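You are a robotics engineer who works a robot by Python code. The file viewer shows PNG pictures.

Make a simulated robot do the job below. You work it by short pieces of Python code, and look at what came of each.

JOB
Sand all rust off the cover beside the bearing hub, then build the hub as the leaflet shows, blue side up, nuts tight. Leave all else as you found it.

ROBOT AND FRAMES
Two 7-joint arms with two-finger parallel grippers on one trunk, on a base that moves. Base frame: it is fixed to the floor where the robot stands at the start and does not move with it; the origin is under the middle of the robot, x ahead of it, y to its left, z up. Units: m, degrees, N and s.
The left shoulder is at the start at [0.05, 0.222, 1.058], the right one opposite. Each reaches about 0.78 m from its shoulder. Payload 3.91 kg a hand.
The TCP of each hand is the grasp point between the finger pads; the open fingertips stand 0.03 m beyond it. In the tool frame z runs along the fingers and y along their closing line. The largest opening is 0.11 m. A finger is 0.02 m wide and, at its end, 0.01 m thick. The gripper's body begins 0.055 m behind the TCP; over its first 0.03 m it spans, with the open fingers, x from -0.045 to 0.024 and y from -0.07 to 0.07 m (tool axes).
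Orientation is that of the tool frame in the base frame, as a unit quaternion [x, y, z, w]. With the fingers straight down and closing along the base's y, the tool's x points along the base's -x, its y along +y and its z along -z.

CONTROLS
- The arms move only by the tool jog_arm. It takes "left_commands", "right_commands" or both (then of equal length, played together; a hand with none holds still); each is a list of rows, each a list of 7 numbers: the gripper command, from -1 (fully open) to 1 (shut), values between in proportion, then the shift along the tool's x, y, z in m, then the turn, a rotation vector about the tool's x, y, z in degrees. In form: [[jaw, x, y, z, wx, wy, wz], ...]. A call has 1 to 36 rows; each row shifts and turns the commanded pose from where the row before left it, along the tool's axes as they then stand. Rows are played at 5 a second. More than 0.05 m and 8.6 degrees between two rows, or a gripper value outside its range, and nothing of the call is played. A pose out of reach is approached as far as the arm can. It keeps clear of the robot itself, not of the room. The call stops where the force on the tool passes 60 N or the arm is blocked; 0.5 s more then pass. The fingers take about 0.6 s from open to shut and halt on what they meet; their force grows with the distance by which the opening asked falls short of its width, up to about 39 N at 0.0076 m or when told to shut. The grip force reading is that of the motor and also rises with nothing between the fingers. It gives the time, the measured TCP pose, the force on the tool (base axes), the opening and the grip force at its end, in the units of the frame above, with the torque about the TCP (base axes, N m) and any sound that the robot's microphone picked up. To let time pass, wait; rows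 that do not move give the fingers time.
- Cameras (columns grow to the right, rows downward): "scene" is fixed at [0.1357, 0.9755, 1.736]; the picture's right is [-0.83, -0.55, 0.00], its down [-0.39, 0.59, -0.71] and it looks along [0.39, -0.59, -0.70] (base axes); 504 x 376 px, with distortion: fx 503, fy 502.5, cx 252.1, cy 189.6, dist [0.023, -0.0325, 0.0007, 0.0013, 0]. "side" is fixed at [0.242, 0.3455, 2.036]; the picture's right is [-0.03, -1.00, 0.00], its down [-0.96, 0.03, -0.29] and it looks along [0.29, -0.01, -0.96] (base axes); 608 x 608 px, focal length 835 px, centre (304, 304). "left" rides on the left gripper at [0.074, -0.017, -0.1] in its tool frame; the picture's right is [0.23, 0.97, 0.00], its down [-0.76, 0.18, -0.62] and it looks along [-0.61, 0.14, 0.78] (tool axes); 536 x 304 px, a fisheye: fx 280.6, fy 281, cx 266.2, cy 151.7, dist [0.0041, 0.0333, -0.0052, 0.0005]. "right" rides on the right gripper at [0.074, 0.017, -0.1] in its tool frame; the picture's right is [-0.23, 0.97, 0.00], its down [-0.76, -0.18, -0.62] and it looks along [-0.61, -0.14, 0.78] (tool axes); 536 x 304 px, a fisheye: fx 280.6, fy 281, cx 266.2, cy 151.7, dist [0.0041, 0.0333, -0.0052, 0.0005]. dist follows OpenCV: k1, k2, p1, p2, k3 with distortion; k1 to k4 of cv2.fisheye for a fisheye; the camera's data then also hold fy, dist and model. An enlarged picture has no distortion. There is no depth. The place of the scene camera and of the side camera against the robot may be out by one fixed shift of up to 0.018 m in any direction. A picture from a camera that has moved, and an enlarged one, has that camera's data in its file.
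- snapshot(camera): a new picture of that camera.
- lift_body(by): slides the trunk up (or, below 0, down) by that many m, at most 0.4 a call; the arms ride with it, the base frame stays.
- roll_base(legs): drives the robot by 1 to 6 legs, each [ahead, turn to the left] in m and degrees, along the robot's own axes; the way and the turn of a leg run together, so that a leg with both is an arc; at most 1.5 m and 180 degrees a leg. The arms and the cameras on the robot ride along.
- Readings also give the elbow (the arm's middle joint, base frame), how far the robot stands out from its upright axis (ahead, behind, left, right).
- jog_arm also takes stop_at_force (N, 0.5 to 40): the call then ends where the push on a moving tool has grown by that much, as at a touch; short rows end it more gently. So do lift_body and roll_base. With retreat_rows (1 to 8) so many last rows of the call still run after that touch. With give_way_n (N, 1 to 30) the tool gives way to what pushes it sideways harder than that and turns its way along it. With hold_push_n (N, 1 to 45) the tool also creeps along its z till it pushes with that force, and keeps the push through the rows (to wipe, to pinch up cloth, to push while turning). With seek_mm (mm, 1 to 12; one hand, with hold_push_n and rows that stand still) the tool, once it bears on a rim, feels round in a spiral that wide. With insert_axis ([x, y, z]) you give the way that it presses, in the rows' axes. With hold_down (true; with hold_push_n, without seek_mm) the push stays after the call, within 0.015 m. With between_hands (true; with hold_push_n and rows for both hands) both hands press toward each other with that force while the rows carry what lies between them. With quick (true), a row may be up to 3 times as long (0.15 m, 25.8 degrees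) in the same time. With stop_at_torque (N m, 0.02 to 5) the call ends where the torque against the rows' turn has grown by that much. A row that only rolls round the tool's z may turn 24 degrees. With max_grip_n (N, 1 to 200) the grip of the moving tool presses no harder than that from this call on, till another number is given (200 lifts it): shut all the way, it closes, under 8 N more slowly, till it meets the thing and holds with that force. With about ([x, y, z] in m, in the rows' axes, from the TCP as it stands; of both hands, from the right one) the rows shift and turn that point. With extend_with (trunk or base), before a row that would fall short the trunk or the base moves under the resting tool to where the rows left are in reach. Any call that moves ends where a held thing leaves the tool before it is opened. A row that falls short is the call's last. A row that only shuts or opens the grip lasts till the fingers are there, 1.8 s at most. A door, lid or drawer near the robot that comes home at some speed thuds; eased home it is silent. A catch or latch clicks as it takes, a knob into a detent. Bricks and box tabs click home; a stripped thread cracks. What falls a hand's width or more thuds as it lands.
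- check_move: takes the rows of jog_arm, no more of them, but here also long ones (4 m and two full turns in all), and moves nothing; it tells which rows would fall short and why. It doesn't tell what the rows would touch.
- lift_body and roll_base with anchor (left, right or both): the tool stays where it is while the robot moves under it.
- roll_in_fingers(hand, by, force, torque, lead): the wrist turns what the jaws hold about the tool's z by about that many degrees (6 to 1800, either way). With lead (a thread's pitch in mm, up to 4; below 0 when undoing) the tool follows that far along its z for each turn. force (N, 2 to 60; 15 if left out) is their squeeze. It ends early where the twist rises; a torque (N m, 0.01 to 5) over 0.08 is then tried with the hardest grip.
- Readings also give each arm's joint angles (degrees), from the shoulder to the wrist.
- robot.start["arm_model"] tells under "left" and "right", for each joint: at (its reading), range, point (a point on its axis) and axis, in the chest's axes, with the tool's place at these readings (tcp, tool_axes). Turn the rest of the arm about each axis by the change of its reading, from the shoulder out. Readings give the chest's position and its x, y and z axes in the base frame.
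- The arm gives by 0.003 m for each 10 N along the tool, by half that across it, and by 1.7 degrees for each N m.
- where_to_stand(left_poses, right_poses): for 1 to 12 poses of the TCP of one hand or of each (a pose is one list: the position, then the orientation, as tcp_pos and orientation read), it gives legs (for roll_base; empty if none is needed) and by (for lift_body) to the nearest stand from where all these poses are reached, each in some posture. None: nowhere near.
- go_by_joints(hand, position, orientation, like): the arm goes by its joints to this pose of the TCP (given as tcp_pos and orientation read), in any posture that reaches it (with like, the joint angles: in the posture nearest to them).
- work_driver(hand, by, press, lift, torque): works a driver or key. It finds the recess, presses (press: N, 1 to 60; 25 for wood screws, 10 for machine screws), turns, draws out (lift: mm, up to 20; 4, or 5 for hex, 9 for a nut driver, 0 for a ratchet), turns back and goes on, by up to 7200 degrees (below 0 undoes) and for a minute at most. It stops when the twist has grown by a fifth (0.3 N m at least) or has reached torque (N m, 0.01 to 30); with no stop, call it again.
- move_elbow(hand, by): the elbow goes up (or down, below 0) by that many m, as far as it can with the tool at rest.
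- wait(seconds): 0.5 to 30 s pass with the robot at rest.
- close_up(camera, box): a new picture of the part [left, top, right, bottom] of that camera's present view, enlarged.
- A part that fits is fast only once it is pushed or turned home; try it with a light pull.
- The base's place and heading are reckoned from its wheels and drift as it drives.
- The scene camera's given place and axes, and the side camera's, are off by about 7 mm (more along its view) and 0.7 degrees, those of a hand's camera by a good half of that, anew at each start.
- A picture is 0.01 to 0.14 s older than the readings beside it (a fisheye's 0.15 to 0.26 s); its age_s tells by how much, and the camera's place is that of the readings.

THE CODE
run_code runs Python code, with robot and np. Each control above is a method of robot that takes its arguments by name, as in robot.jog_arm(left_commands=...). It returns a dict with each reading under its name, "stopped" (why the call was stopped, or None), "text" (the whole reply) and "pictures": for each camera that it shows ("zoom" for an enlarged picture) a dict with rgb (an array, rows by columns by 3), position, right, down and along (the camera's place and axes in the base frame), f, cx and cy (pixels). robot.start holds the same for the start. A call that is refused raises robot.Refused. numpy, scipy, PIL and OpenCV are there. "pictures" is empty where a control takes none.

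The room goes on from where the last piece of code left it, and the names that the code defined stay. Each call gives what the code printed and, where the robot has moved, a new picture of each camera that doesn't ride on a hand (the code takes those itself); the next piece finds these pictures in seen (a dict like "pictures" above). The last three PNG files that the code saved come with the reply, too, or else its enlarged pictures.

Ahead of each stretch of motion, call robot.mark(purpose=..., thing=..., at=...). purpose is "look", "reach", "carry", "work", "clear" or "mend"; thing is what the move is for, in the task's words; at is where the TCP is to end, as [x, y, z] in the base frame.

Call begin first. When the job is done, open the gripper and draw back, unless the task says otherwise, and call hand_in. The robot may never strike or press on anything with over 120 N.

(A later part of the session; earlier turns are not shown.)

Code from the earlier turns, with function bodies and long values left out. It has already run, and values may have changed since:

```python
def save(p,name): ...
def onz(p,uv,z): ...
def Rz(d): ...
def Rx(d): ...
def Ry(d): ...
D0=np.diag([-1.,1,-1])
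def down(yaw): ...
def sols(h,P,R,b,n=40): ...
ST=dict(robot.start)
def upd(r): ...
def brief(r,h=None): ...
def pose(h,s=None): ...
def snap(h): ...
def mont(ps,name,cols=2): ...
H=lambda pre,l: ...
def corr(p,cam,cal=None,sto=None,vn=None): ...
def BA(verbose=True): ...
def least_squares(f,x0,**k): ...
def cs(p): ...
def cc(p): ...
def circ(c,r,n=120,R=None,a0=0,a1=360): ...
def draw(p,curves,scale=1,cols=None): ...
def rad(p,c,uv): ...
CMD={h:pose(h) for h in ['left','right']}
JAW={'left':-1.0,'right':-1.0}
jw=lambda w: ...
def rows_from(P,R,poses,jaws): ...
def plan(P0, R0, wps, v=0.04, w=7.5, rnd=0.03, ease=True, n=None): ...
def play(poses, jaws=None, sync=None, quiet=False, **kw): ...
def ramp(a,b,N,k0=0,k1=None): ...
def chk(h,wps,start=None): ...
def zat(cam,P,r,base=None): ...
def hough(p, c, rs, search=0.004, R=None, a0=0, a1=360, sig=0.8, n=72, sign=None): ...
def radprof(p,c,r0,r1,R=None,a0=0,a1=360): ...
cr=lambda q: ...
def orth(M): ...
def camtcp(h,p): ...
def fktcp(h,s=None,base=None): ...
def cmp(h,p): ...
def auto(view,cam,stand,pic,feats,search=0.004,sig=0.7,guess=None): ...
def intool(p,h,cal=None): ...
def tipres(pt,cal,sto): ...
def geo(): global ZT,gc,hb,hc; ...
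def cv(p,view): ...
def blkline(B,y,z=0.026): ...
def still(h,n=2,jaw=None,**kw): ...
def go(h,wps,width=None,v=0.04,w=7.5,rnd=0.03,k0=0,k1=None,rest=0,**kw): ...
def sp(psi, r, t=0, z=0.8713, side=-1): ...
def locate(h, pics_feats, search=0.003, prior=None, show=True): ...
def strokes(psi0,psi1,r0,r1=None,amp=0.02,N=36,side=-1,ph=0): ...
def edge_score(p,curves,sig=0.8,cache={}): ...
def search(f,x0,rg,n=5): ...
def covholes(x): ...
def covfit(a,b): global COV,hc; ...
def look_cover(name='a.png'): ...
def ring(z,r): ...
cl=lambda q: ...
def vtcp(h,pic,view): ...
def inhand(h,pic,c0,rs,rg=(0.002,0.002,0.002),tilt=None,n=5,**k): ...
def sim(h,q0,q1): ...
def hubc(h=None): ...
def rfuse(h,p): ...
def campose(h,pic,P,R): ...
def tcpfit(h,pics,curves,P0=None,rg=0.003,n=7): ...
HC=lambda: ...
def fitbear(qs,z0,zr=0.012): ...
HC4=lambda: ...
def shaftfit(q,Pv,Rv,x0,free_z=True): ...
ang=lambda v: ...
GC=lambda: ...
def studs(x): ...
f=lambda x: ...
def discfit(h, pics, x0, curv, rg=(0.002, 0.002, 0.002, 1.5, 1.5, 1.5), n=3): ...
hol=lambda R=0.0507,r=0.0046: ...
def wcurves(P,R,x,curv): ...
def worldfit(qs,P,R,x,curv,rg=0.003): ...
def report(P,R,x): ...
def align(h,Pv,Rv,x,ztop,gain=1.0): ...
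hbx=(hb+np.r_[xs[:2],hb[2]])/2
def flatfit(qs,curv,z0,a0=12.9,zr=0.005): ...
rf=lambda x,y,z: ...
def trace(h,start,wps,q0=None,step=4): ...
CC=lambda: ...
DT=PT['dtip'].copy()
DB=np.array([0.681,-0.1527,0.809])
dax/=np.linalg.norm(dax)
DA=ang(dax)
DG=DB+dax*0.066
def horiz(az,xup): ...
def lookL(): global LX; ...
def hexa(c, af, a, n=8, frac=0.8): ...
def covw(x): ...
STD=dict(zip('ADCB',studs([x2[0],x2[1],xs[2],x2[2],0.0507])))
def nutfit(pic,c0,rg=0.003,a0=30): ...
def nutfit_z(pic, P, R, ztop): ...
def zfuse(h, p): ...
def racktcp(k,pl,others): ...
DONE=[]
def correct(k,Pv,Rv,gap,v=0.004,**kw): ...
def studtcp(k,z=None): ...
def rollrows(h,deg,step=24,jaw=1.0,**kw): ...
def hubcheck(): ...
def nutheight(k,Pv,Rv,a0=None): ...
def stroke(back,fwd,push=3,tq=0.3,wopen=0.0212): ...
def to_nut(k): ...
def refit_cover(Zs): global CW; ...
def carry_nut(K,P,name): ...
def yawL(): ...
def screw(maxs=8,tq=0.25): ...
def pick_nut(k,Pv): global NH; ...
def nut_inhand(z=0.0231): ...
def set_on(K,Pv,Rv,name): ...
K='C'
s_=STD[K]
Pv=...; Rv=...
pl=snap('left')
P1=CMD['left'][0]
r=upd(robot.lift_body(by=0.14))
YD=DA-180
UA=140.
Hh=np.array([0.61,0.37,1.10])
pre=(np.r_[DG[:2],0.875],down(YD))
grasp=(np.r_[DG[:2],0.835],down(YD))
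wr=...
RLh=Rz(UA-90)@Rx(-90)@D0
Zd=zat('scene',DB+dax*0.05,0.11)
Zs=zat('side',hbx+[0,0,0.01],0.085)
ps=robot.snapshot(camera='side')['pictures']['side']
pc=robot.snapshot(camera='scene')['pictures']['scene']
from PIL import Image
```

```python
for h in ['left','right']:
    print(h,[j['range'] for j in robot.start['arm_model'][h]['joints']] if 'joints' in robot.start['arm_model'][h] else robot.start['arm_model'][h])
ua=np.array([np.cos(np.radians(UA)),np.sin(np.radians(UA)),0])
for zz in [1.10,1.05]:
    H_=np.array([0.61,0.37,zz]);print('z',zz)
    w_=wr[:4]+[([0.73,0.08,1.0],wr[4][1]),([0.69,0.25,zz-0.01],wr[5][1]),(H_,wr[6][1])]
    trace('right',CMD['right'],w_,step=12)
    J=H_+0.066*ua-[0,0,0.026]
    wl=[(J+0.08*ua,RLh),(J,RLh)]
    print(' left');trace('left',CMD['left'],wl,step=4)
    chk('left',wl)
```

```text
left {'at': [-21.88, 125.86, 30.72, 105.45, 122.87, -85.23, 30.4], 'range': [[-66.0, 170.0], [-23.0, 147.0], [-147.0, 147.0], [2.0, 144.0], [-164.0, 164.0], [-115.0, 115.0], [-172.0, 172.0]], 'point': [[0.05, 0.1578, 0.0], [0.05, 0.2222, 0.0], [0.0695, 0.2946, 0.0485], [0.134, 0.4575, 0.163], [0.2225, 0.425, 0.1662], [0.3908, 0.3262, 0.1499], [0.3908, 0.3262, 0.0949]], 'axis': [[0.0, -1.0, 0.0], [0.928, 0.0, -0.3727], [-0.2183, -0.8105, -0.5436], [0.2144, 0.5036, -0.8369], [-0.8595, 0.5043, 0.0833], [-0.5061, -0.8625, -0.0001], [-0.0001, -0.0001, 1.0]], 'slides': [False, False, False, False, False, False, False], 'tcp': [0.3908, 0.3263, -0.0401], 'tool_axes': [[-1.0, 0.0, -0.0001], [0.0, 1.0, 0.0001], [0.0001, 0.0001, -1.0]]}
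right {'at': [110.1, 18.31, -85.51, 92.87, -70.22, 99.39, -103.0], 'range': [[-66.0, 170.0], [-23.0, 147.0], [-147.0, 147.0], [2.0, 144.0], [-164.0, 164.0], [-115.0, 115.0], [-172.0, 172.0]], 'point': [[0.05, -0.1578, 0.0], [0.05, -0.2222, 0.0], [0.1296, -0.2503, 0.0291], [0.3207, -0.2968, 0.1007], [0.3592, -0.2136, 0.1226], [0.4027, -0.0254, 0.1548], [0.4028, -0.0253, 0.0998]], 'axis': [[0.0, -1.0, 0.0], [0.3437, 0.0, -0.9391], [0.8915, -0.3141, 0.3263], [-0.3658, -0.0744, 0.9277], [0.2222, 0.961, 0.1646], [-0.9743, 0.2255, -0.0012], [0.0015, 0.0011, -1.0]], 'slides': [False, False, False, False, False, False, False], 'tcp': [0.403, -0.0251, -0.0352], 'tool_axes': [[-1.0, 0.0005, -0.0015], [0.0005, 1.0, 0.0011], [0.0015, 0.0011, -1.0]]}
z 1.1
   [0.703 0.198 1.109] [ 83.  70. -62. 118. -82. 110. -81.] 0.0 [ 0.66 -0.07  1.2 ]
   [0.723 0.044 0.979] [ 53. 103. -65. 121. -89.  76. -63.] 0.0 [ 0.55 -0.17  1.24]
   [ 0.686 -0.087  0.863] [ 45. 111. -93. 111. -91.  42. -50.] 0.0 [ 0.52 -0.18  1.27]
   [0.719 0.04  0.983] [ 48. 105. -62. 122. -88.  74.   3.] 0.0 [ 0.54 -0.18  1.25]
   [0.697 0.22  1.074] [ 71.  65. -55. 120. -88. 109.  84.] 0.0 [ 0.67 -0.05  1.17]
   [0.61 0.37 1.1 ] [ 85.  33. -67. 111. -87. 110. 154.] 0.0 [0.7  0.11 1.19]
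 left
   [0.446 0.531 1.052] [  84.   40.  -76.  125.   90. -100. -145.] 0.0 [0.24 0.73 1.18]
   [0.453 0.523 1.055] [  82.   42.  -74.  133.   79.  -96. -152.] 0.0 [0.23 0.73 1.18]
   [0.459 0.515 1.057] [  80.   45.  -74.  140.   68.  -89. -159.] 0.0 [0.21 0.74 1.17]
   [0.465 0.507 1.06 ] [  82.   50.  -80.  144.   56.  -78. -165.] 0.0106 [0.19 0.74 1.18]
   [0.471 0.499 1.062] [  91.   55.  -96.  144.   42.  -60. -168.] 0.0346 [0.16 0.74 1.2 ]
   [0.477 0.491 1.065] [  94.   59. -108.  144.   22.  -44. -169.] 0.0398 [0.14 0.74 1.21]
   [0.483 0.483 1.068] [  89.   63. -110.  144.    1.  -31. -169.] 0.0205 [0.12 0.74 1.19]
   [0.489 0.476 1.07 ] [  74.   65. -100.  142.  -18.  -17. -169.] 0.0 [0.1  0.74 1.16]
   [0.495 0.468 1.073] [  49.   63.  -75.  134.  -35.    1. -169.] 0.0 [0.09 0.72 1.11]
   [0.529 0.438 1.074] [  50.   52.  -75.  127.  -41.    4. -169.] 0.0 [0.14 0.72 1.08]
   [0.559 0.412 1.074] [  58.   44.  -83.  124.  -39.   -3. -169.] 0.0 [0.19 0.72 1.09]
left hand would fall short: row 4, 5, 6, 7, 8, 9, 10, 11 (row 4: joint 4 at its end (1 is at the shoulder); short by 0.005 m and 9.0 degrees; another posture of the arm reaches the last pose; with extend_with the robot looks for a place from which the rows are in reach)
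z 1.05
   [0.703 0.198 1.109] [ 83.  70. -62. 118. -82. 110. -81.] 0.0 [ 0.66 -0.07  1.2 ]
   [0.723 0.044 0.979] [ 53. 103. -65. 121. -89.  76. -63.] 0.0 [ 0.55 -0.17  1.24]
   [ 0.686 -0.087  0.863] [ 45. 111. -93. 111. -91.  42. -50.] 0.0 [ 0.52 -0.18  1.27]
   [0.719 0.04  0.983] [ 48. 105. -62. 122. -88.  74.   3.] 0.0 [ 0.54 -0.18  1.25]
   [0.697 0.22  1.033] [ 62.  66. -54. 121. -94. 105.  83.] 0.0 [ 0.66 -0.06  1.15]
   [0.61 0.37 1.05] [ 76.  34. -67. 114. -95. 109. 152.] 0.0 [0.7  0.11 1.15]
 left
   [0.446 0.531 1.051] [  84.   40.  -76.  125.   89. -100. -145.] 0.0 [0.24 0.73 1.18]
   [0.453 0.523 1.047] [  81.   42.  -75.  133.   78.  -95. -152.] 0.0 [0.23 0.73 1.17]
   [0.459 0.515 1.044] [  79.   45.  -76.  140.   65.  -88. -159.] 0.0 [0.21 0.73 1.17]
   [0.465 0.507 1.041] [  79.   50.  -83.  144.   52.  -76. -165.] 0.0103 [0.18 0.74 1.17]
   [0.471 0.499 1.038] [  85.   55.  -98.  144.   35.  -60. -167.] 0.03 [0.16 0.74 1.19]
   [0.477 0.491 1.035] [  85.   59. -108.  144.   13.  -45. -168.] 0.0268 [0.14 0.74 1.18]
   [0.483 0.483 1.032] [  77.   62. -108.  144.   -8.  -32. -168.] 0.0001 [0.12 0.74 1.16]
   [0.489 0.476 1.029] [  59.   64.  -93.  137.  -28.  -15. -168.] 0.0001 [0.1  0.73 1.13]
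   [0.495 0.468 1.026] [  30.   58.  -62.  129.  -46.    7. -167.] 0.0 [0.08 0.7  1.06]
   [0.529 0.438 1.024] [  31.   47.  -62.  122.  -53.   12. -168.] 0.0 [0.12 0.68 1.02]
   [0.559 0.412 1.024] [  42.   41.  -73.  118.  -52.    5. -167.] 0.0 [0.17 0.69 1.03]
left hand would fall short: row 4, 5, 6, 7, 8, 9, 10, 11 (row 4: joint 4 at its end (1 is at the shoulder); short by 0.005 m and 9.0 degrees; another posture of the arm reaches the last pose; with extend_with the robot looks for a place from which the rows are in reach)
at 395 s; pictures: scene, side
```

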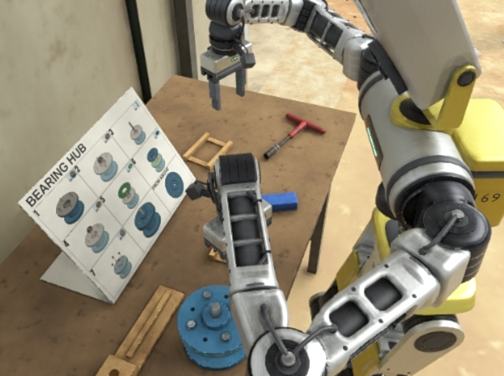

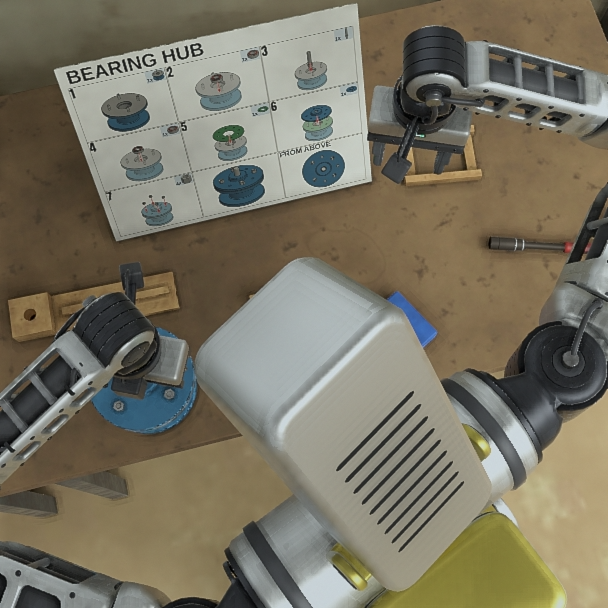

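```python
def RH(yaw,p): return down(yaw)@Ry(-p)
print(np.round(RH(-250,90),3))
for phi,H_ in [(110,[0.60,0.40,1.05]),(100,[0.60,0.43,1.05]),(120,[0.60,0.40,1.05])]:
    y_=phi-360
    w_=wr[:4]+[([0.73,0.06,1.0],RH(-140,0)),([0.71,0.20,1.05],RH(-195,25)),([0.66,0.32,1.05],RH((y_-195)/2-5,60)),(H_,RH(y_,90))]
    print(phi);trace('right',CMD['right'],w_,step=8)
    chk('right',w_[:2]+w_[3:])
```

```text
[[ 0.    -0.94  -0.342]
 [-0.    -0.342  0.94 ]
 [-1.     0.    -0.   ]]
110
   [0.703 0.198 1.109] [ 83.  70. -62. 118. -82. 110. -81.] 0.0 [ 0.66 -0.07  1.2 ]
   [0.724 0.098 1.024] [ 58.  93. -57. 121. -88.  90. -69.] 0.0 [ 0.58 -0.15  1.21]
   [ 0.705 -0.018  0.93 ] [ 49. 111. -78. 119. -91.  60. -57.] 0.0 [ 0.52 -0.18  1.26]
   [ 0.686 -0.087  0.864] [ 45. 111. -93. 111. -91.  43. -50.] 0.0 [ 0.52 -0.18  1.27]
   [ 0.704 -0.027  0.959] [ 47. 115. -73. 121. -86.  62. -24.] 0.0 [ 0.5  -0.19  1.28]
   [0.728 0.072 1.004] [ 50.  97. -55. 119. -87.  85.  23.] 0.0 [ 0.57 -0.16  1.23]
   [0.718 0.146 1.031] [ 57.  78. -50. 110. -79. 104.  61.] 0.0 [ 0.63 -0.11  1.17]
   [0.701 0.222 1.05 ] [ 58.  66. -47. 102. -68. 103.  93.] 0.0 [ 0.66 -0.06  1.14]
   [0.667 0.303 1.05 ] [ 45.  62. -41. 103. -56.  80. 110.] 0.0 [ 0.65 -0.06  1.11]
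   [0.619 0.374 1.05 ] [ 25.  58. -36. 115. -49.  44. 108.] 0.0 [ 0.62 -0.07  1.06]
   [0.6  0.4  1.05] [ 18.  52. -35. 119. -49.  31. 104.] 0.0 [ 0.6  -0.06  1.03]
every row is in reach
100
   [0.703 0.198 1.109] [ 83.  70. -62. 118. -82. 110. -81.] 0.0 [ 0.66 -0.07  1.2 ]
   [0.724 0.099 1.024] [ 58.  93. -57. 121. -88.  90. -69.] 0.0 [ 0.58 -0.15  1.21]
   [ 0.706 -0.017  0.931] [ 49. 111. -77. 120. -91.  60. -57.] 0.0 [ 0.52 -0.18  1.26]
   [ 0.686 -0.087  0.862] [ 45. 111. -93. 111. -91.  42. -50.] 0.0 [ 0.52 -0.18  1.27]
   [ 0.703 -0.028  0.958] [ 47. 115. -73. 120. -86.  62. -25.] 0.0 [ 0.5  -0.19  1.28]
   [0.729 0.07  1.004] [ 50.  97. -55. 119. -87.  84.  22.] 0.0 [ 0.57 -0.16  1.23]
   [0.718 0.144 1.03 ] [ 56.  78. -50. 110. -79. 104.  60.] 0.0 [ 0.63 -0.11  1.17]
   [0.702 0.219 1.05 ] [ 58.  67. -48. 102. -68. 103.  93.] 0.0 [ 0.65 -0.06  1.15]
   [0.671 0.294 1.05 ] [ 45.  65. -41. 105. -57.  80. 110.] 0.0 [ 0.64 -0.07  1.12]
   [0.629 0.376 1.05 ] [ 29.  61. -39. 117. -56.  40. 117.] 0.0 [ 0.62 -0.07  1.08]
   [0.6  0.43 1.05] [ 24.  51. -45. 122. -66.  14. 119.] 0.0 [ 0.61 -0.04  1.03]
every row is in reach
120
   [0.703 0.198 1.109] [ 83.  70. -62. 118. -82. 110. -81.] 0.0 [ 0.66 -0.07  1.2 ]
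   [0.724 0.099 1.024] [ 58.  93. -57. 121. -88.  90. -69.] 0.0 [ 0.58 -0.15  1.21]
   [ 0.706 -0.016  0.931] [ 49. 111. -77. 120. -91.  60. -57.] 0.0 [ 0.52 -0.18  1.26]
   [ 0.686 -0.087  0.861] [ 45. 111. -93. 111. -91.  42. -50.] 0.0 [ 0.52 -0.18  1.27]
   [ 0.703 -0.029  0.957] [ 47. 115. -74. 120. -86.  62. -25.] 0.0 [ 0.5  -0.19  1.28]
   [0.729 0.069 1.003] [ 49.  98. -55. 119. -87.  84.  22.] 0.0 [ 0.57 -0.16  1.23]
   [0.718 0.143 1.03 ] [ 56.  78. -50. 110. -79. 104.  60.] 0.0 [ 0.63 -0.11  1.17]
   [0.702 0.22  1.05 ] [ 59.  66. -48. 101. -68. 104.  92.] 0.0 [ 0.66 -0.06  1.15]
   [0.666 0.306 1.05 ] [ 46.  60. -41. 101. -55.  84. 108.] 0.0 [ 0.65 -0.04  1.1 ]
   [0.614 0.382 1.05 ] [ 27.  53. -36. 110. -46.  53. 104.] 0.0 [ 0.62 -0.04  1.04]
   [0.6  0.4  1.05] [ 22.  49. -35. 111. -45.  46. 101.] 0.0 [ 0.61 -0.04  1.02]
every row is in reach
at 395 s; pictures: scene, side
```

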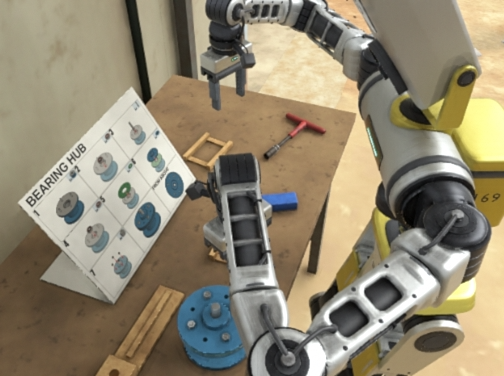

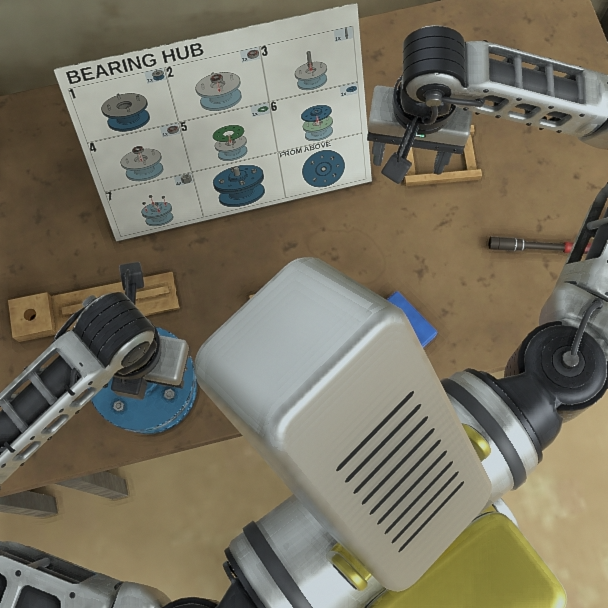

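```python
PHI=120.;uz=np.array([np.cos(np.radians(PHI)),np.sin(np.radians(PHI)),0])
HR=np.array([0.60,0.40,1.01]);RHR=RH(PHI-360,90)
JL=HR+0.026*uz+[0,0,0.066];RJL=down(PHI-270)
print(JL,np.round(RJL,2))
wl=[([0.50,0.49,1.14],down(-170)),(JL+[0,0,0.07],RJL),(JL,RJL),(np.r_[JL[:2],1.10],RJL)]+[(np.r_[STD[k][:2],z],down(-90)) for k in 'BDAC' for z in (1.13,1.08,1.13)]
trace('left',CMD['left'],wl,step=4)
chk('left',wl)
w_=wr[:2]+[wr[3]]+[([0.73,0.06,0.99],RH(-140,0)),([0.71,0.20,1.02],RH(-190,25)),([0.66,0.32,1.02],RH(-220,60)),(HR,RHR)]
chk('right',w_)
print(np.array(ST['right_tcp_pos']),ST['right_gripper_width'])
```

```text
[0.587  0.4225 1.076 ] [[ 0.87  0.5   0.  ]
 [ 0.5  -0.87  0.  ]
 [ 0.    0.   -1.  ]]
   [0.455 0.525 1.067] [  87.   37.  -76.  121.   94. -102. -139.] 0.0 [0.25 0.72 1.2 ]
   [0.494 0.495 1.129] [  97.   26.  -75.  110.  102. -104. -122.] 0.0 [0.3  0.7  1.24]
   [0.552 0.45  1.144] [ 100.   12.  -77.   94.  101. -104. -109.] 0.0 [0.36 0.65 1.26]
   [0.587 0.423 1.111] [  96.    4.  -79.   87.   96. -102. -102.] 0.0 [0.38 0.62 1.24]
   [0.582 0.431 1.102] [  95.    6.  -79.   89.   95. -101.  -98.] 0.0 [0.38 0.63 1.23]
   [0.563 0.464 1.11 ] [  96.   13.  -79.   94.   97. -102.  -83.] 0.0 [0.35 0.65 1.24]
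   [0.544 0.497 1.118] [  97.   20.  -79.   98.   99. -102.  -70.] 0.0 [0.33 0.68 1.24]
   [0.526 0.53  1.126] [  98.   26.  -79.  100.  100. -103.  -58.] 0.0 [0.3  0.7  1.25]
   [0.516 0.547 1.094] [  94.   30.  -80.  104.   96. -101.  -51.] 0.0 [0.28 0.71 1.23]
   [0.5   0.557 1.13 ] [  99.   33.  -79.  105.  102. -104.  -52.] 0.0 [0.27 0.71 1.25]
   [0.437 0.597 1.126] [  99.   48.  -78.  115.  104. -104.  -56.] 0.0 [0.2  0.74 1.24]
   [0.43  0.601 1.106] [  95.   50.  -77.  118.  101. -103.  -56.] 0.0 [0.19 0.74 1.23]
   [0.483 0.613 1.13 ] [  99.   41.  -79.  103.  101. -105.  -61.] 0.0 [0.23 0.73 1.24]
   [0.5   0.617 1.095] [  93.   39.  -79.  101.   95. -102.  -63.] 0.0 [0.24 0.73 1.22]
   [0.477 0.581 1.13 ] [  99.   39.  -78.  108.  102. -104.  -55.] 0.0 [0.24 0.73 1.24]
   [0.446 0.531 1.109] [  96.   38.  -76.  120.  103. -103.  -42.] 0.0 [0.24 0.73 1.23]
   [0.446 0.531 1.13 ] [  99.   38.  -76.  119.  106. -104.  -42.] 0.0 [0.24 0.72 1.25]
every row is in reach
every row is in reach
[0.7009 0.2104 1.1195] 0.0648
at 395 s; pictures: scene, side
```

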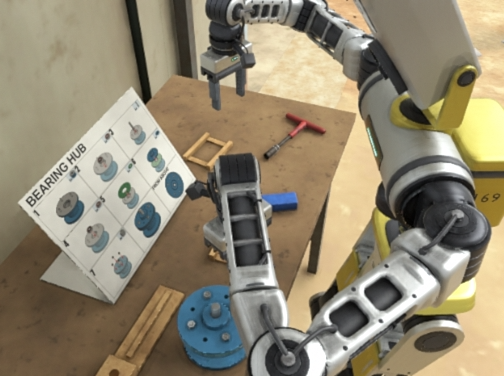

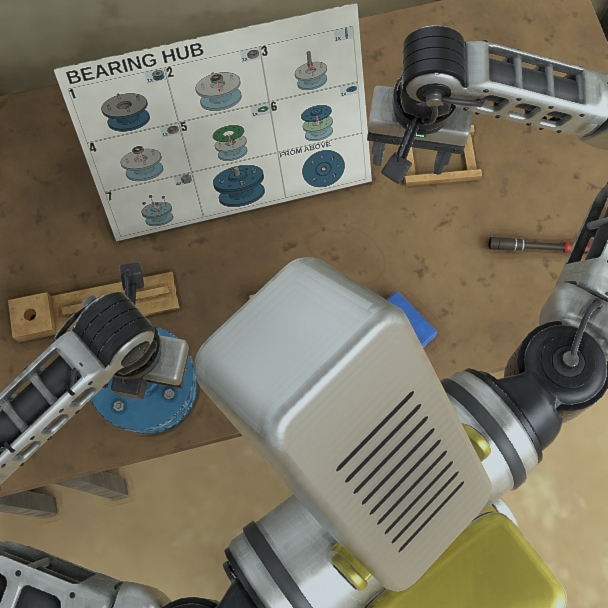

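```python
robot.mark(purpose='reach',thing='nut driver',at=[float(DG[0]),float(DG[1]),0.835])
r=go('right',[wr[0],(np.r_[DG[:2],0.885],down(YD))],width=0.05,v=0.04,w=8,rest=3)
pr=snap('right');save(pr,'drv_r.png')
z1=zat('right',DG,0.10,pr)
mont([pr,z1],'drv_r.png')
```

```text
right at [ 0.6849 -0.0888  0.8858] err mm [-1.  -1.9  0.8] deg [-0.17 -0.16  0.25] F [-0.1, 0.2, -0.2] T [0.04, -0.01, -0.02] w 0.0497 0.0 q [62.0, 115.5, -100.8, 113.4, -93.6, 52.0, -52.2]
{'left_mean force': [0.13, -0.39, -0.14], 'right_mean force': [0.0, -0.11, 0.05], "right joints allow a turn about the tool's z of": [220.0, -120.0], 'stops so far': '1, the hardest at 84 N'}
at 399 s; pictures: scene, side, drv_r.png
```

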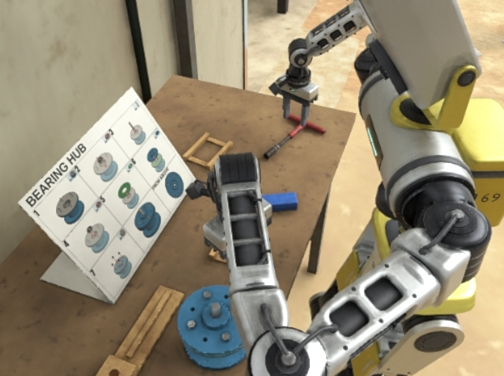

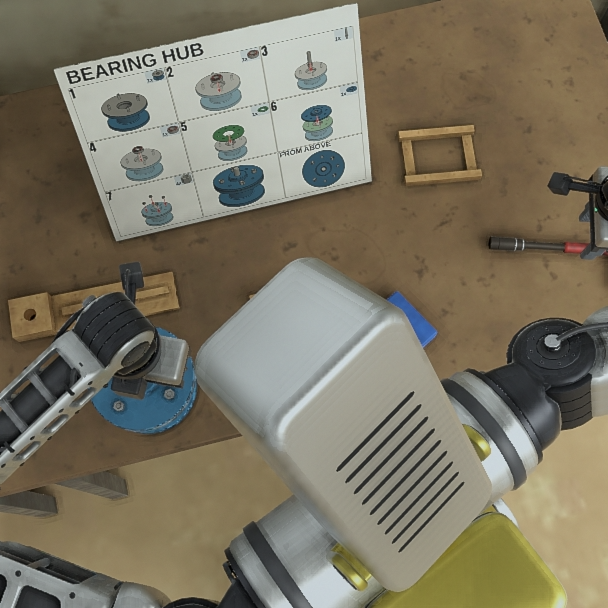

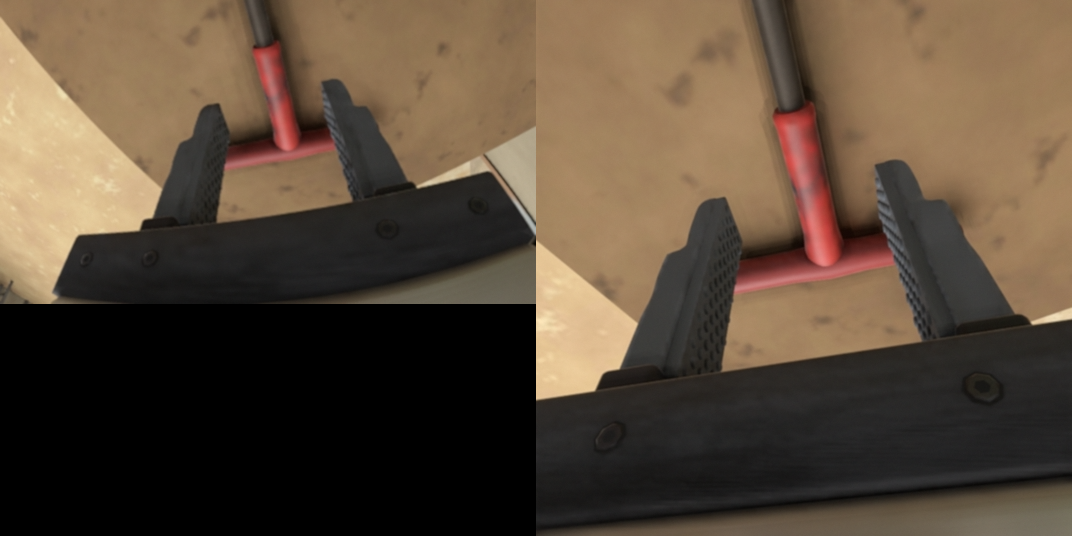

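```python
q=cr(z1)
ax=(DT-DB)/np.linalg.norm(DT-DB);lat=np.array([ax[1],-ax[0],0])
line=lambda a,b,n=30:np.linspace(a,b,n)
cv=[line(DB,DT,41),line(DB-0.068*lat,DB+0.068*lat),line(DG-0.02*lat,DG+0.02*lat,9)]
im=draw(q,cv,2);Image.fromarray(im).save('ov.png')
for nm,uv in dict(sl_endL=(773-536,116),sl_endR=(816-536,107),junc=(824-536,256),shaft=(769-536,5),barL=(742-536,277),barR=(882-536,250)).items():
    P=onz(q,uv,0.809);print(nm,P,'along',round((P-DB)@ax,4),'lat',round((P-DB)@lat,4))
```

```text
sl_endL [ 0.6792 -0.0701  0.809 ] along 0.0822 lat -0.0079
sl_endR [ 0.6972 -0.0719  0.809 ] along 0.0818 lat 0.0102
junc [ 0.6811 -0.1474  0.809 ] along 0.0053 lat -0.0003
shaft [ 0.6905 -0.033   0.809 ] along 0.1201 lat 0.0007
barL [ 0.6341 -0.1479  0.809 ] along 0.0013 lat -0.0471
barR [ 0.7112 -0.1527  0.809 ] along 0.0022 lat 0.0301
at 399 s; pictures: ov.png
```

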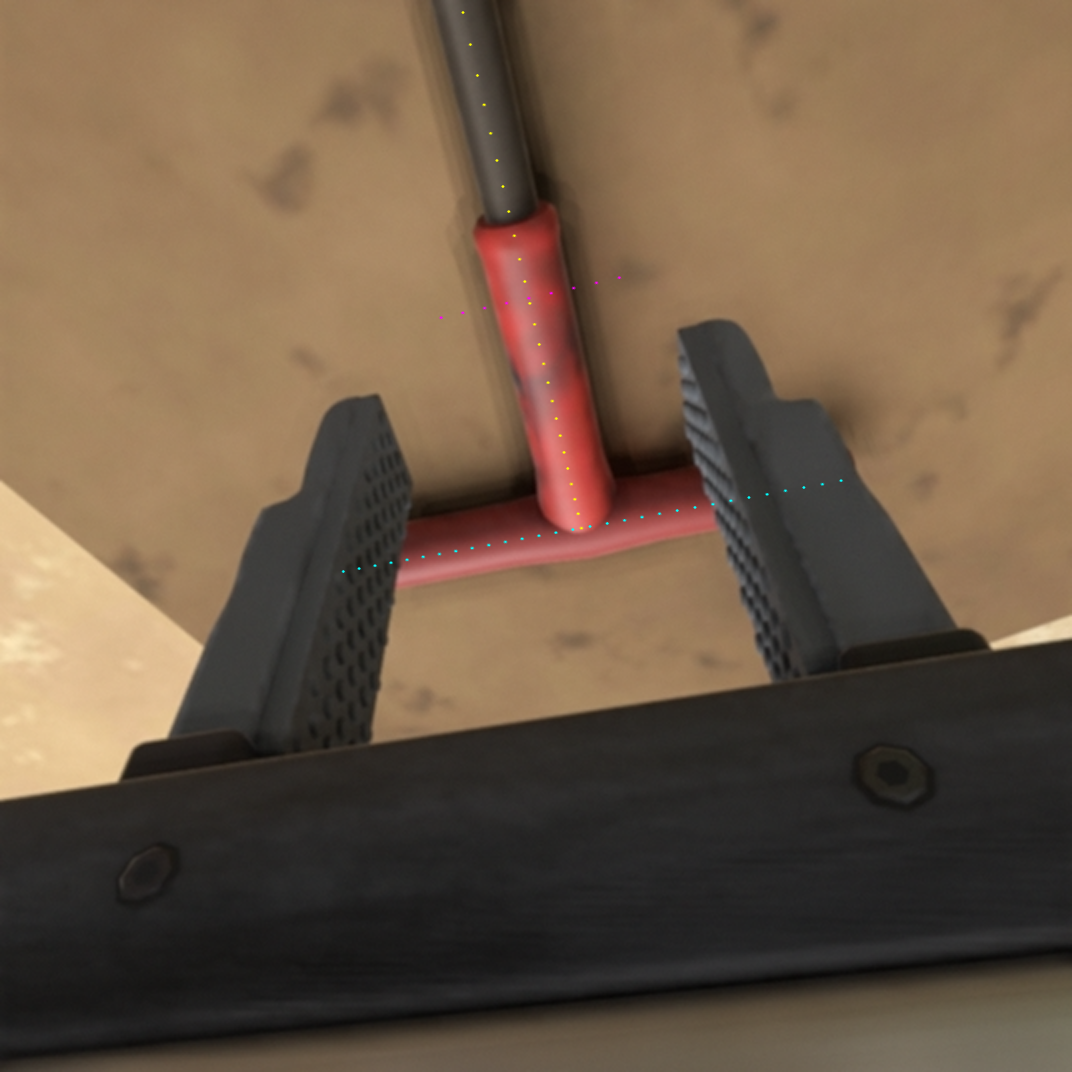

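```python
G=DB+0.068*ax+0.0008*lat
Pm,Rm=pose('right');e=Pm-CMD['right'][0]
r=go('right',[(np.r_[G[:2]-0.6*e[:2],0.8338],down(YD))],width=0.04,v=0.02,rest=2)
if not r['stopped']:
    r=still('right',1,jaw=1.0); r=still('right',2)
pr=snap('right');save(pr,'drv_r2.png')
GRIP_R=pose('right');GRIP_CMD=CMD['right'];print(GRIP_R)
```

```text
right at [ 0.6862 -0.0854  0.8345] err mm [-1.2 -1.6  0.7] deg [0.01 0.16 0.18] F [0.3, 0.0, -0.4] T [-0.03, 0.02, 0.0] w 0.0405 0.0 q [61.9, 107.9, -109.3, 107.9, -96.8, 43.6, -48.9]
{'left_mean force': [-0.07, 0.11, 0.07], 'right_mean force': [0.23, -0.16, -0.18], "right joints allow a turn about the tool's z of": [220.0, -120.0], 'stops so far': '1, the hardest at 84 N'}
right at [ 0.6863 -0.0853  0.8345] err mm [-1.1 -1.5  0.7] deg [0.08 0.08 0.18] F [1.3, -0.3, -0.5] T [-0.07, 0.02, -0.02] w 0.0166 39.2 q [61.9, 107.9, -109.3, 107.9, -96.8, 43.6, -48.9]
{'left_mean force': [-0.05, 0.48, -0.15], 'right_mean force': [0.34, 0.23, 0.19], "right joints allow a turn about the tool's z of": [220.0, -120.0], 'stops so far': '1, the hardest at 84 N'}
right at [ 0.6862 -0.0853  0.8345] err mm [-1.2 -1.5  0.7] deg [0.08 0.08 0.18] F [0.1, -0.4, 0.1] T [-0.17, -0.1, -0.05] w 0.0166 39.0 q [61.9, 107.9, -109.3, 107.9, -96.8, 43.6, -48.9]
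{'left_mean force': [0.39, 0.21, 0.26], 'right_mean force': [0.39, 0.14, 0.01], "right joints allow a turn about the tool's z of": [220.0, -120.0], 'stops so far': '1, the hardest at 84 N'}
(array([ 0.6862, -0.0853,  0.8345]), array([[ 0.0706,  0.9975, -0.0014],
       [ 0.9975, -0.0706,  0.0015],
       [ 0.0014, -0.0015, -1.    ]]))
at 402 s; pictures: scene, side, drv_r2.png
```

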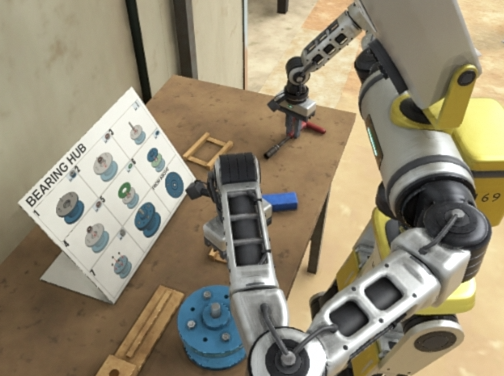

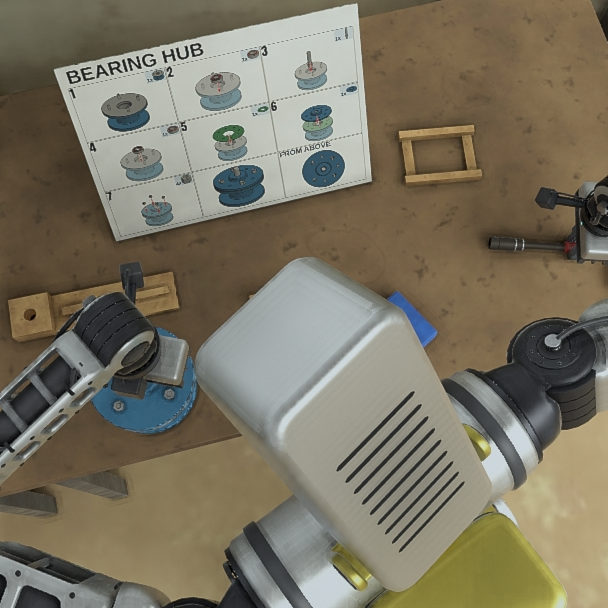

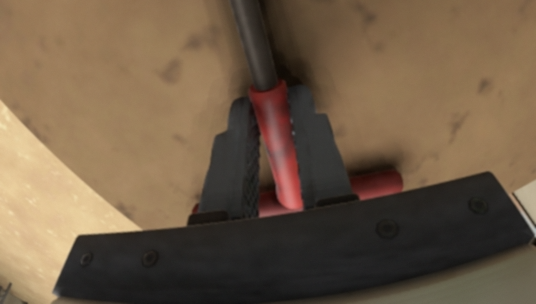

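```python
JL=HR+0.0255*uz+[0,0,0.068]
robot.mark(purpose='carry',thing='nut driver',at=[float(x) for x in HR])
WR=[(np.r_[G[:2],0.93],down(YD)),([0.725,0.06,0.99],RH(-140,0)),([0.705,0.20,1.02],RH(-190,25)),([0.66,0.32,1.02],RH(-220,60)),(HR,RHR)]
pr_=plan(*CMD['right'],WR,0.04,7.8,0.04)
pl_=plan(*CMD['left'],[([0.49,0.495,1.14],down(-175)),(JL+[0,0,0.075],RJL)],0.03,6,0.04)
print(len(pr_),len(pl_))
N=len(pr_);pl2=[CMD['left']]*(N-len(pl_))+pl_
jl=[JAW['left']]*(N-len(pl_))+list(ramp(JAW['left'],jw(0.055),len(pl_)))
r=play({'right':pr_+[pr_[-1]]*3,'left':pl2},{'left':jl})
pl=snap('left');pr=snap('right')
mont([pl,pr],'ho.png')
```

```text
28 10
right at [0.5979 0.3982 1.0108] err mm [-2.1 -1.8  0.8] deg [-0.28  0.16 -0.09] F [0.1, 0.0, -3.0] T [-0.03, -0.04, 0.01] w 0.0166 38.7 q [36.0, 56.8, -61.1, 107.3, -20.1, 39.5, 75.4]
left at [0.5861 0.4219 1.1535] err mm [-1.1 -0.2  0.5] deg [-0.09  0.33  0.02] F [0.6, -0.6, -0.6] T [-0.02, 0.01, 0.0] w 0.0554 0.0 q [105.0, 3.4, -81.8, 83.3, 104.2, -100.7, -103.3]
{'left_mean force': [0.25, -0.1, 0.0], 'right_mean force': [-0.48, 0.44, -2.43], "left joints allow a turn about the tool's z of": [70.0, -300.0], "right joints allow a turn about the tool's z of": [150.0, -280.0], 'stops so far': '1, the hardest at 84 N'}
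at 408 s; pictures: scene, side, ho.png
```

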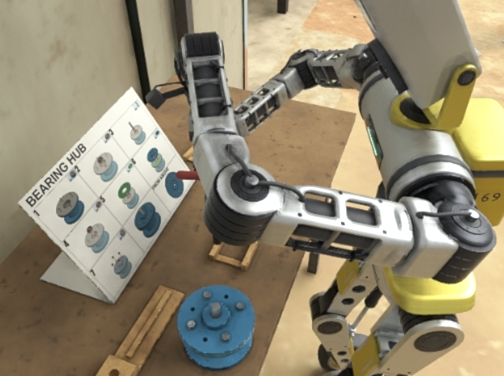

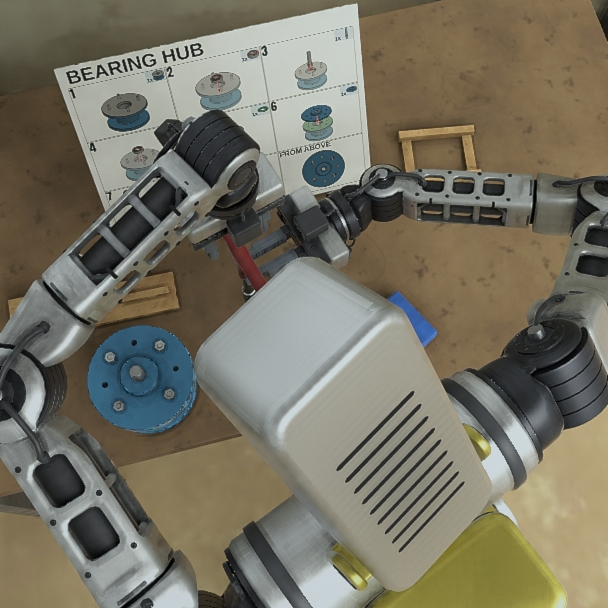

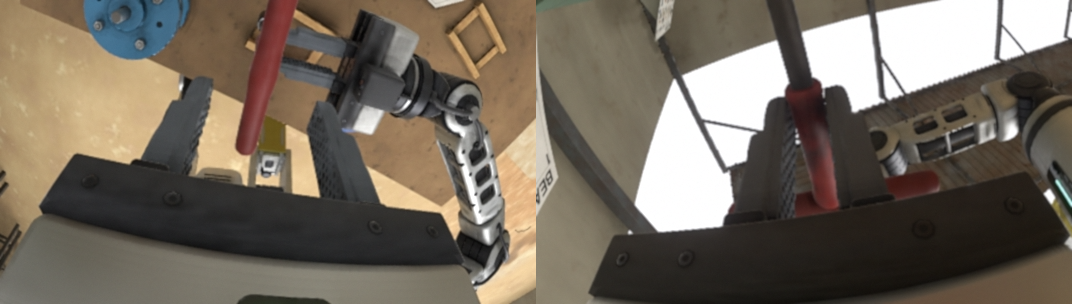

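```python
Pg,Rg=GRIP_R
axh=np.array([1,0,0.]);
DBr=Rg.T@(DB+0.0005*lat-Pg);DTr=Rg.T@(DT+0.0005*lat-Pg);print('in right tool',DBr,DTr)
DBr[1]=0;DTr[1]=0
Pr_,Rr_=pose('right');Bw=Pr_+Rr_@DBr;Tw=Pr_+Rr_@DTr;by_=Rr_[:,1]
print('bar',Bw,'tip',Tw)
cv=[line(Bw,Tw,41),line(Bw-0.0685*by_,Bw+0.0685*by_,41)]
zl=zat('left',Bw,0.09,pl);zs=zat('side',Bw,0.12,seen['side']);zr=zat('right',Bw,0.14,pr)
mont([draw(cl(zl),cv),draw(cs(zs),cv),draw(cr(zr),cv),draw(cl(pl),cv)],'ov2.png')
```

```text
in right tool [-0.0676  0.0001  0.0254] [0.1326 0.0007 0.0236]
bar [0.5854 0.4206 1.0784] tip [0.5857 0.418  0.8782]
at 408 s; pictures: ov2.png
```

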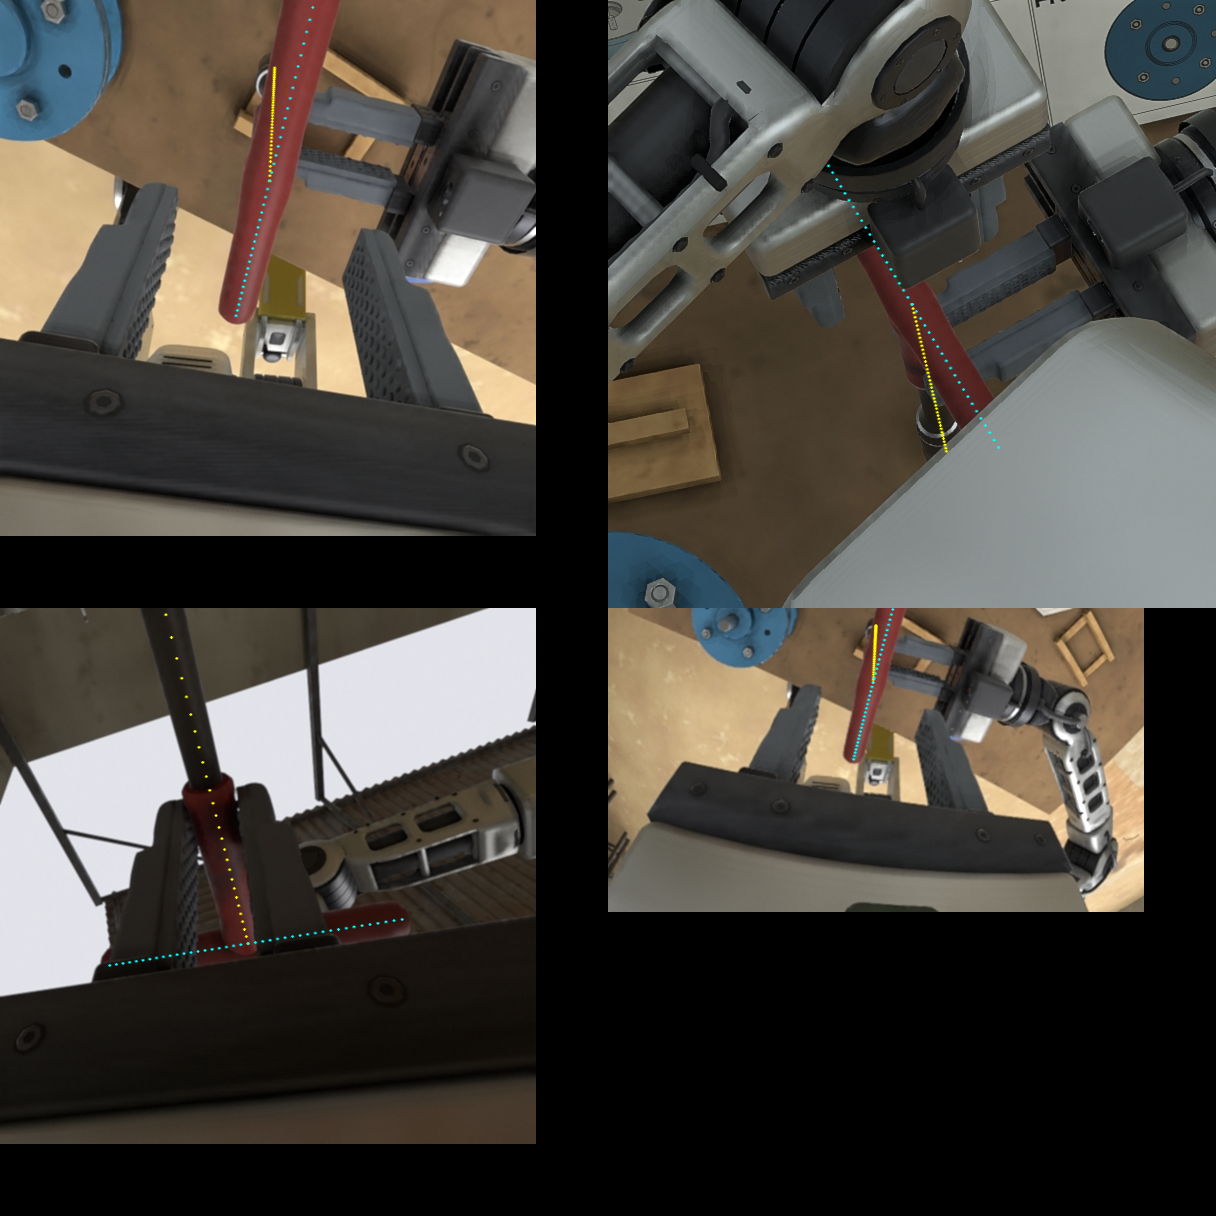

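```python
JT=Bw+0.001*uz+[0,0,-0.004]
robot.mark(purpose='reach',thing='nut driver',at=[float(x) for x in JT])
e=pose('left')[0]-CMD['left'][0]
r=go('left',[(JT-e*0.8,RJL)],width=0.042,v=0.025,rest=2)
print('rel',Rr_.T@(pose('left')[0]-Bw))
if not r['stopped']:
    r=still('left',1,jaw=1.0); r=still('left',3)
brief(r)
pl=snap('left');pr=snap('right')
mont([pl,pr],'ho2.png')
```

```text
left at [0.5849 0.4209 1.075 ] err mm [-0.9 -0.7  1. ] deg [-0.2   0.3   0.13] F [-0.2, 0.1, -0.4] T [0.03, 0.01, 0.0] w 0.0424 0.1 q [98.1, 4.9, -87.8, 88.7, 98.4, -93.3, -101.4]
{'left_mean force': [0.23, 0.07, 0.04], 'right_mean force': [0.12, 0.01, -2.01], "left joints allow a turn about the tool's z of": [70.0, -300.0], 'stops so far': '1, the hardest at 84 N'}
rel [0.0034 0.0003 0.0006]
left at [0.5848 0.4204 1.0751] err mm [-1.  -1.2  1.1] deg [-0.25  0.05  0.02] F [1.1, -1.6, -0.2] T [-0.19, 0.02, 0.01] w 0.0173 38.9 q [98.1, 5.2, -87.7, 89.2, 98.1, -92.8, -101.2]
{'left_mean force': [0.72, -0.92, -0.06], 'right_mean force': [-0.66, 0.99, -2.49], "left joints allow a turn about the tool's z of": [70.0, -300.0], 'stops so far': '1, the hardest at 84 N'}
left at [0.5848 0.4204 1.075 ] err mm [-1.  -1.2  1. ] deg [-0.25  0.05  0.02] F [1.3, -1.6, 0.6] T [-0.19, -0.01, -0.02] w 0.0173 39.3 q [98.0, 5.2, -87.7, 89.2, 98.1, -92.8, -101.2]
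{'left_mean force': [1.44, -1.97, 0.1], 'right_mean force': [-1.32, 2.28, -2.53], "left joints allow a turn about the tool's z of": [70.0, -300.0], 'stops so far': '1, the hardest at 84 N'}
t 411.5 stopped None
left [0.5848 0.4204 1.075 ] [ 0.966  0.259 -0.001  0.002] F [1.3, -1.6, 0.6] T [-0.19, -0.01, -0.02] w 0.0173 39.3 q [98.0, 5.2, -87.7, 89.2, 98.1, -92.8, -101.2]
right [0.5975 0.3987 1.0104] [ 0.612 -0.354 -0.612 -0.354] F [-1.3, 1.7, -2.4] T [0.01, -0.12, 0.03] w 0.0166 39.2 q [36.3, 56.8, -61.1, 107.6, -20.2, 39.3, 75.7]
at 412 s; pictures: scene, side, ho2.png
```

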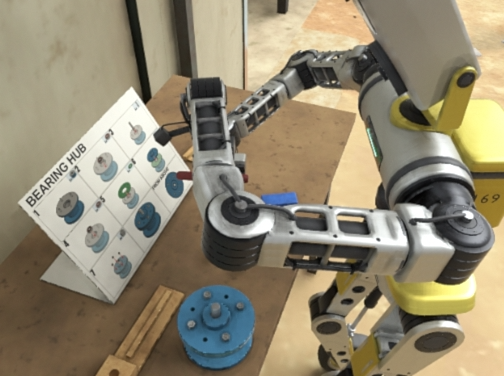

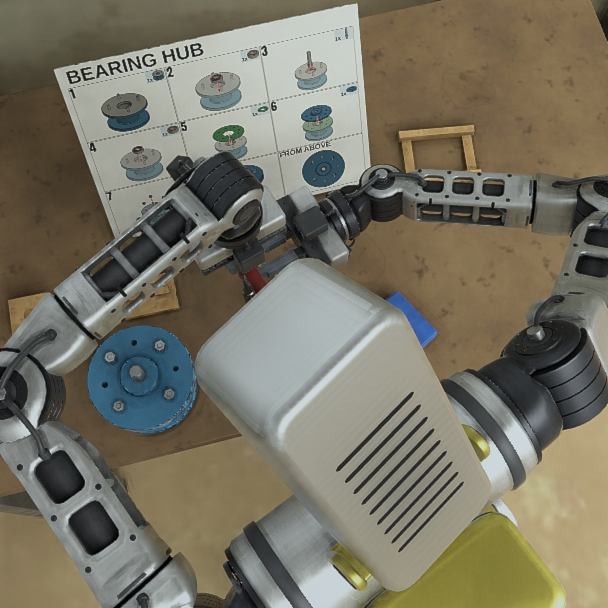

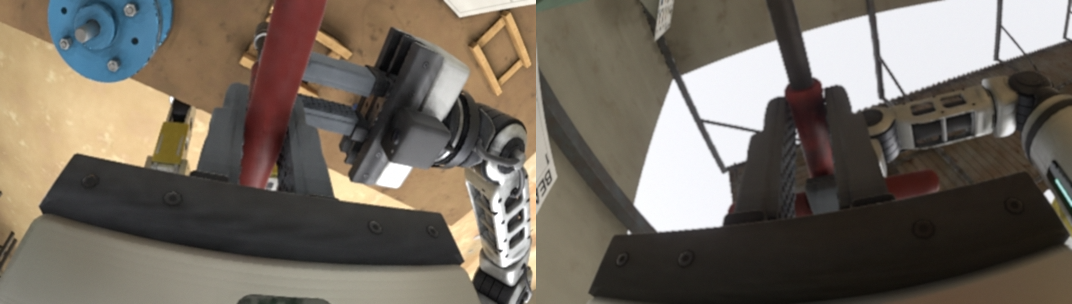

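```python
HO_L=pose('left');HO_Lcmd=CMD['left'];HO_R=pose('right')
TIPL=HO_L[1].T@(HO_R[0]+HO_R[1]@DTr+0.001*uz-HO_L[0]);print('tip in left tool',TIPL)
robot.mark(purpose='clear',thing='nut driver',at=[float(x) for x in HO_R[0]])
r=still('right',3,jaw=jw(0.06))
PB=np.r_[STD['B'][:2],0.903+0.197]
robot.mark(purpose='carry',thing='nut driver',at=[float(x) for x in PB])
r=go('left',[(CMD['left'][0]+0.05*uz+[0,0,0.027],down(-140)),(PB,down(-100))],v=0.03,w=7,rest=3)
pl=snap('left');pr=snap('right')
Pl_,Rl_=pose('left');Tw=Pl_+Rl_@TIPL;print('tip',Tw)
zl=zat('left',Tw,0.05,pl);zs=zat('side',Tw,0.08,seen['side']);zc=zat('scene',Tw+[0,0,0.03],0.11,seen['scene'])
mont([zl,zs,zc,pr],'ov3.png')
```

```text
tip in left tool [ 0.0008 -0.0001  0.1972]
right at [0.5979 0.3979 1.0109] err mm [-2.1 -2.1  0.9] deg [-0.28  0.16  0.13] F [-0.1, 0.6, 0.5] T [0.03, -0.02, -0.01] w 0.0597 0.0 q [36.4, 57.0, -61.2, 107.7, -20.1, 39.4, 76.1]
{'left_mean force': [0.59, -0.92, -0.04], 'right_mean force': [-0.97, 1.16, -0.94], "right joints allow a turn about the tool's z of": [150.0, -280.0], 'stops so far': '1, the hardest at 84 N'}
left at [0.5148 0.5465 1.1002] err mm [-1.1 -0.4  0.2] deg [ 0.09  0.07 -0.07] F [-0.1, -0.3, -2.8] T [0.02, 0.0, 0.01] w 0.0172 39.0 q [101.7, 30.8, -88.2, 104.0, 101.6, -95.1, -61.8]
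{'left_mean force': [-0.35, 0.36, -2.48], 'right_mean force': [0.2, -0.11, 0.24], "left joints allow a turn about the tool's z of": [110.0, -240.0], 'stops so far': '1, the hardest at 84 N'}
tip [0.5145 0.5476 0.903 ]
at 416 s; pictures: scene, side, ov3.png
```

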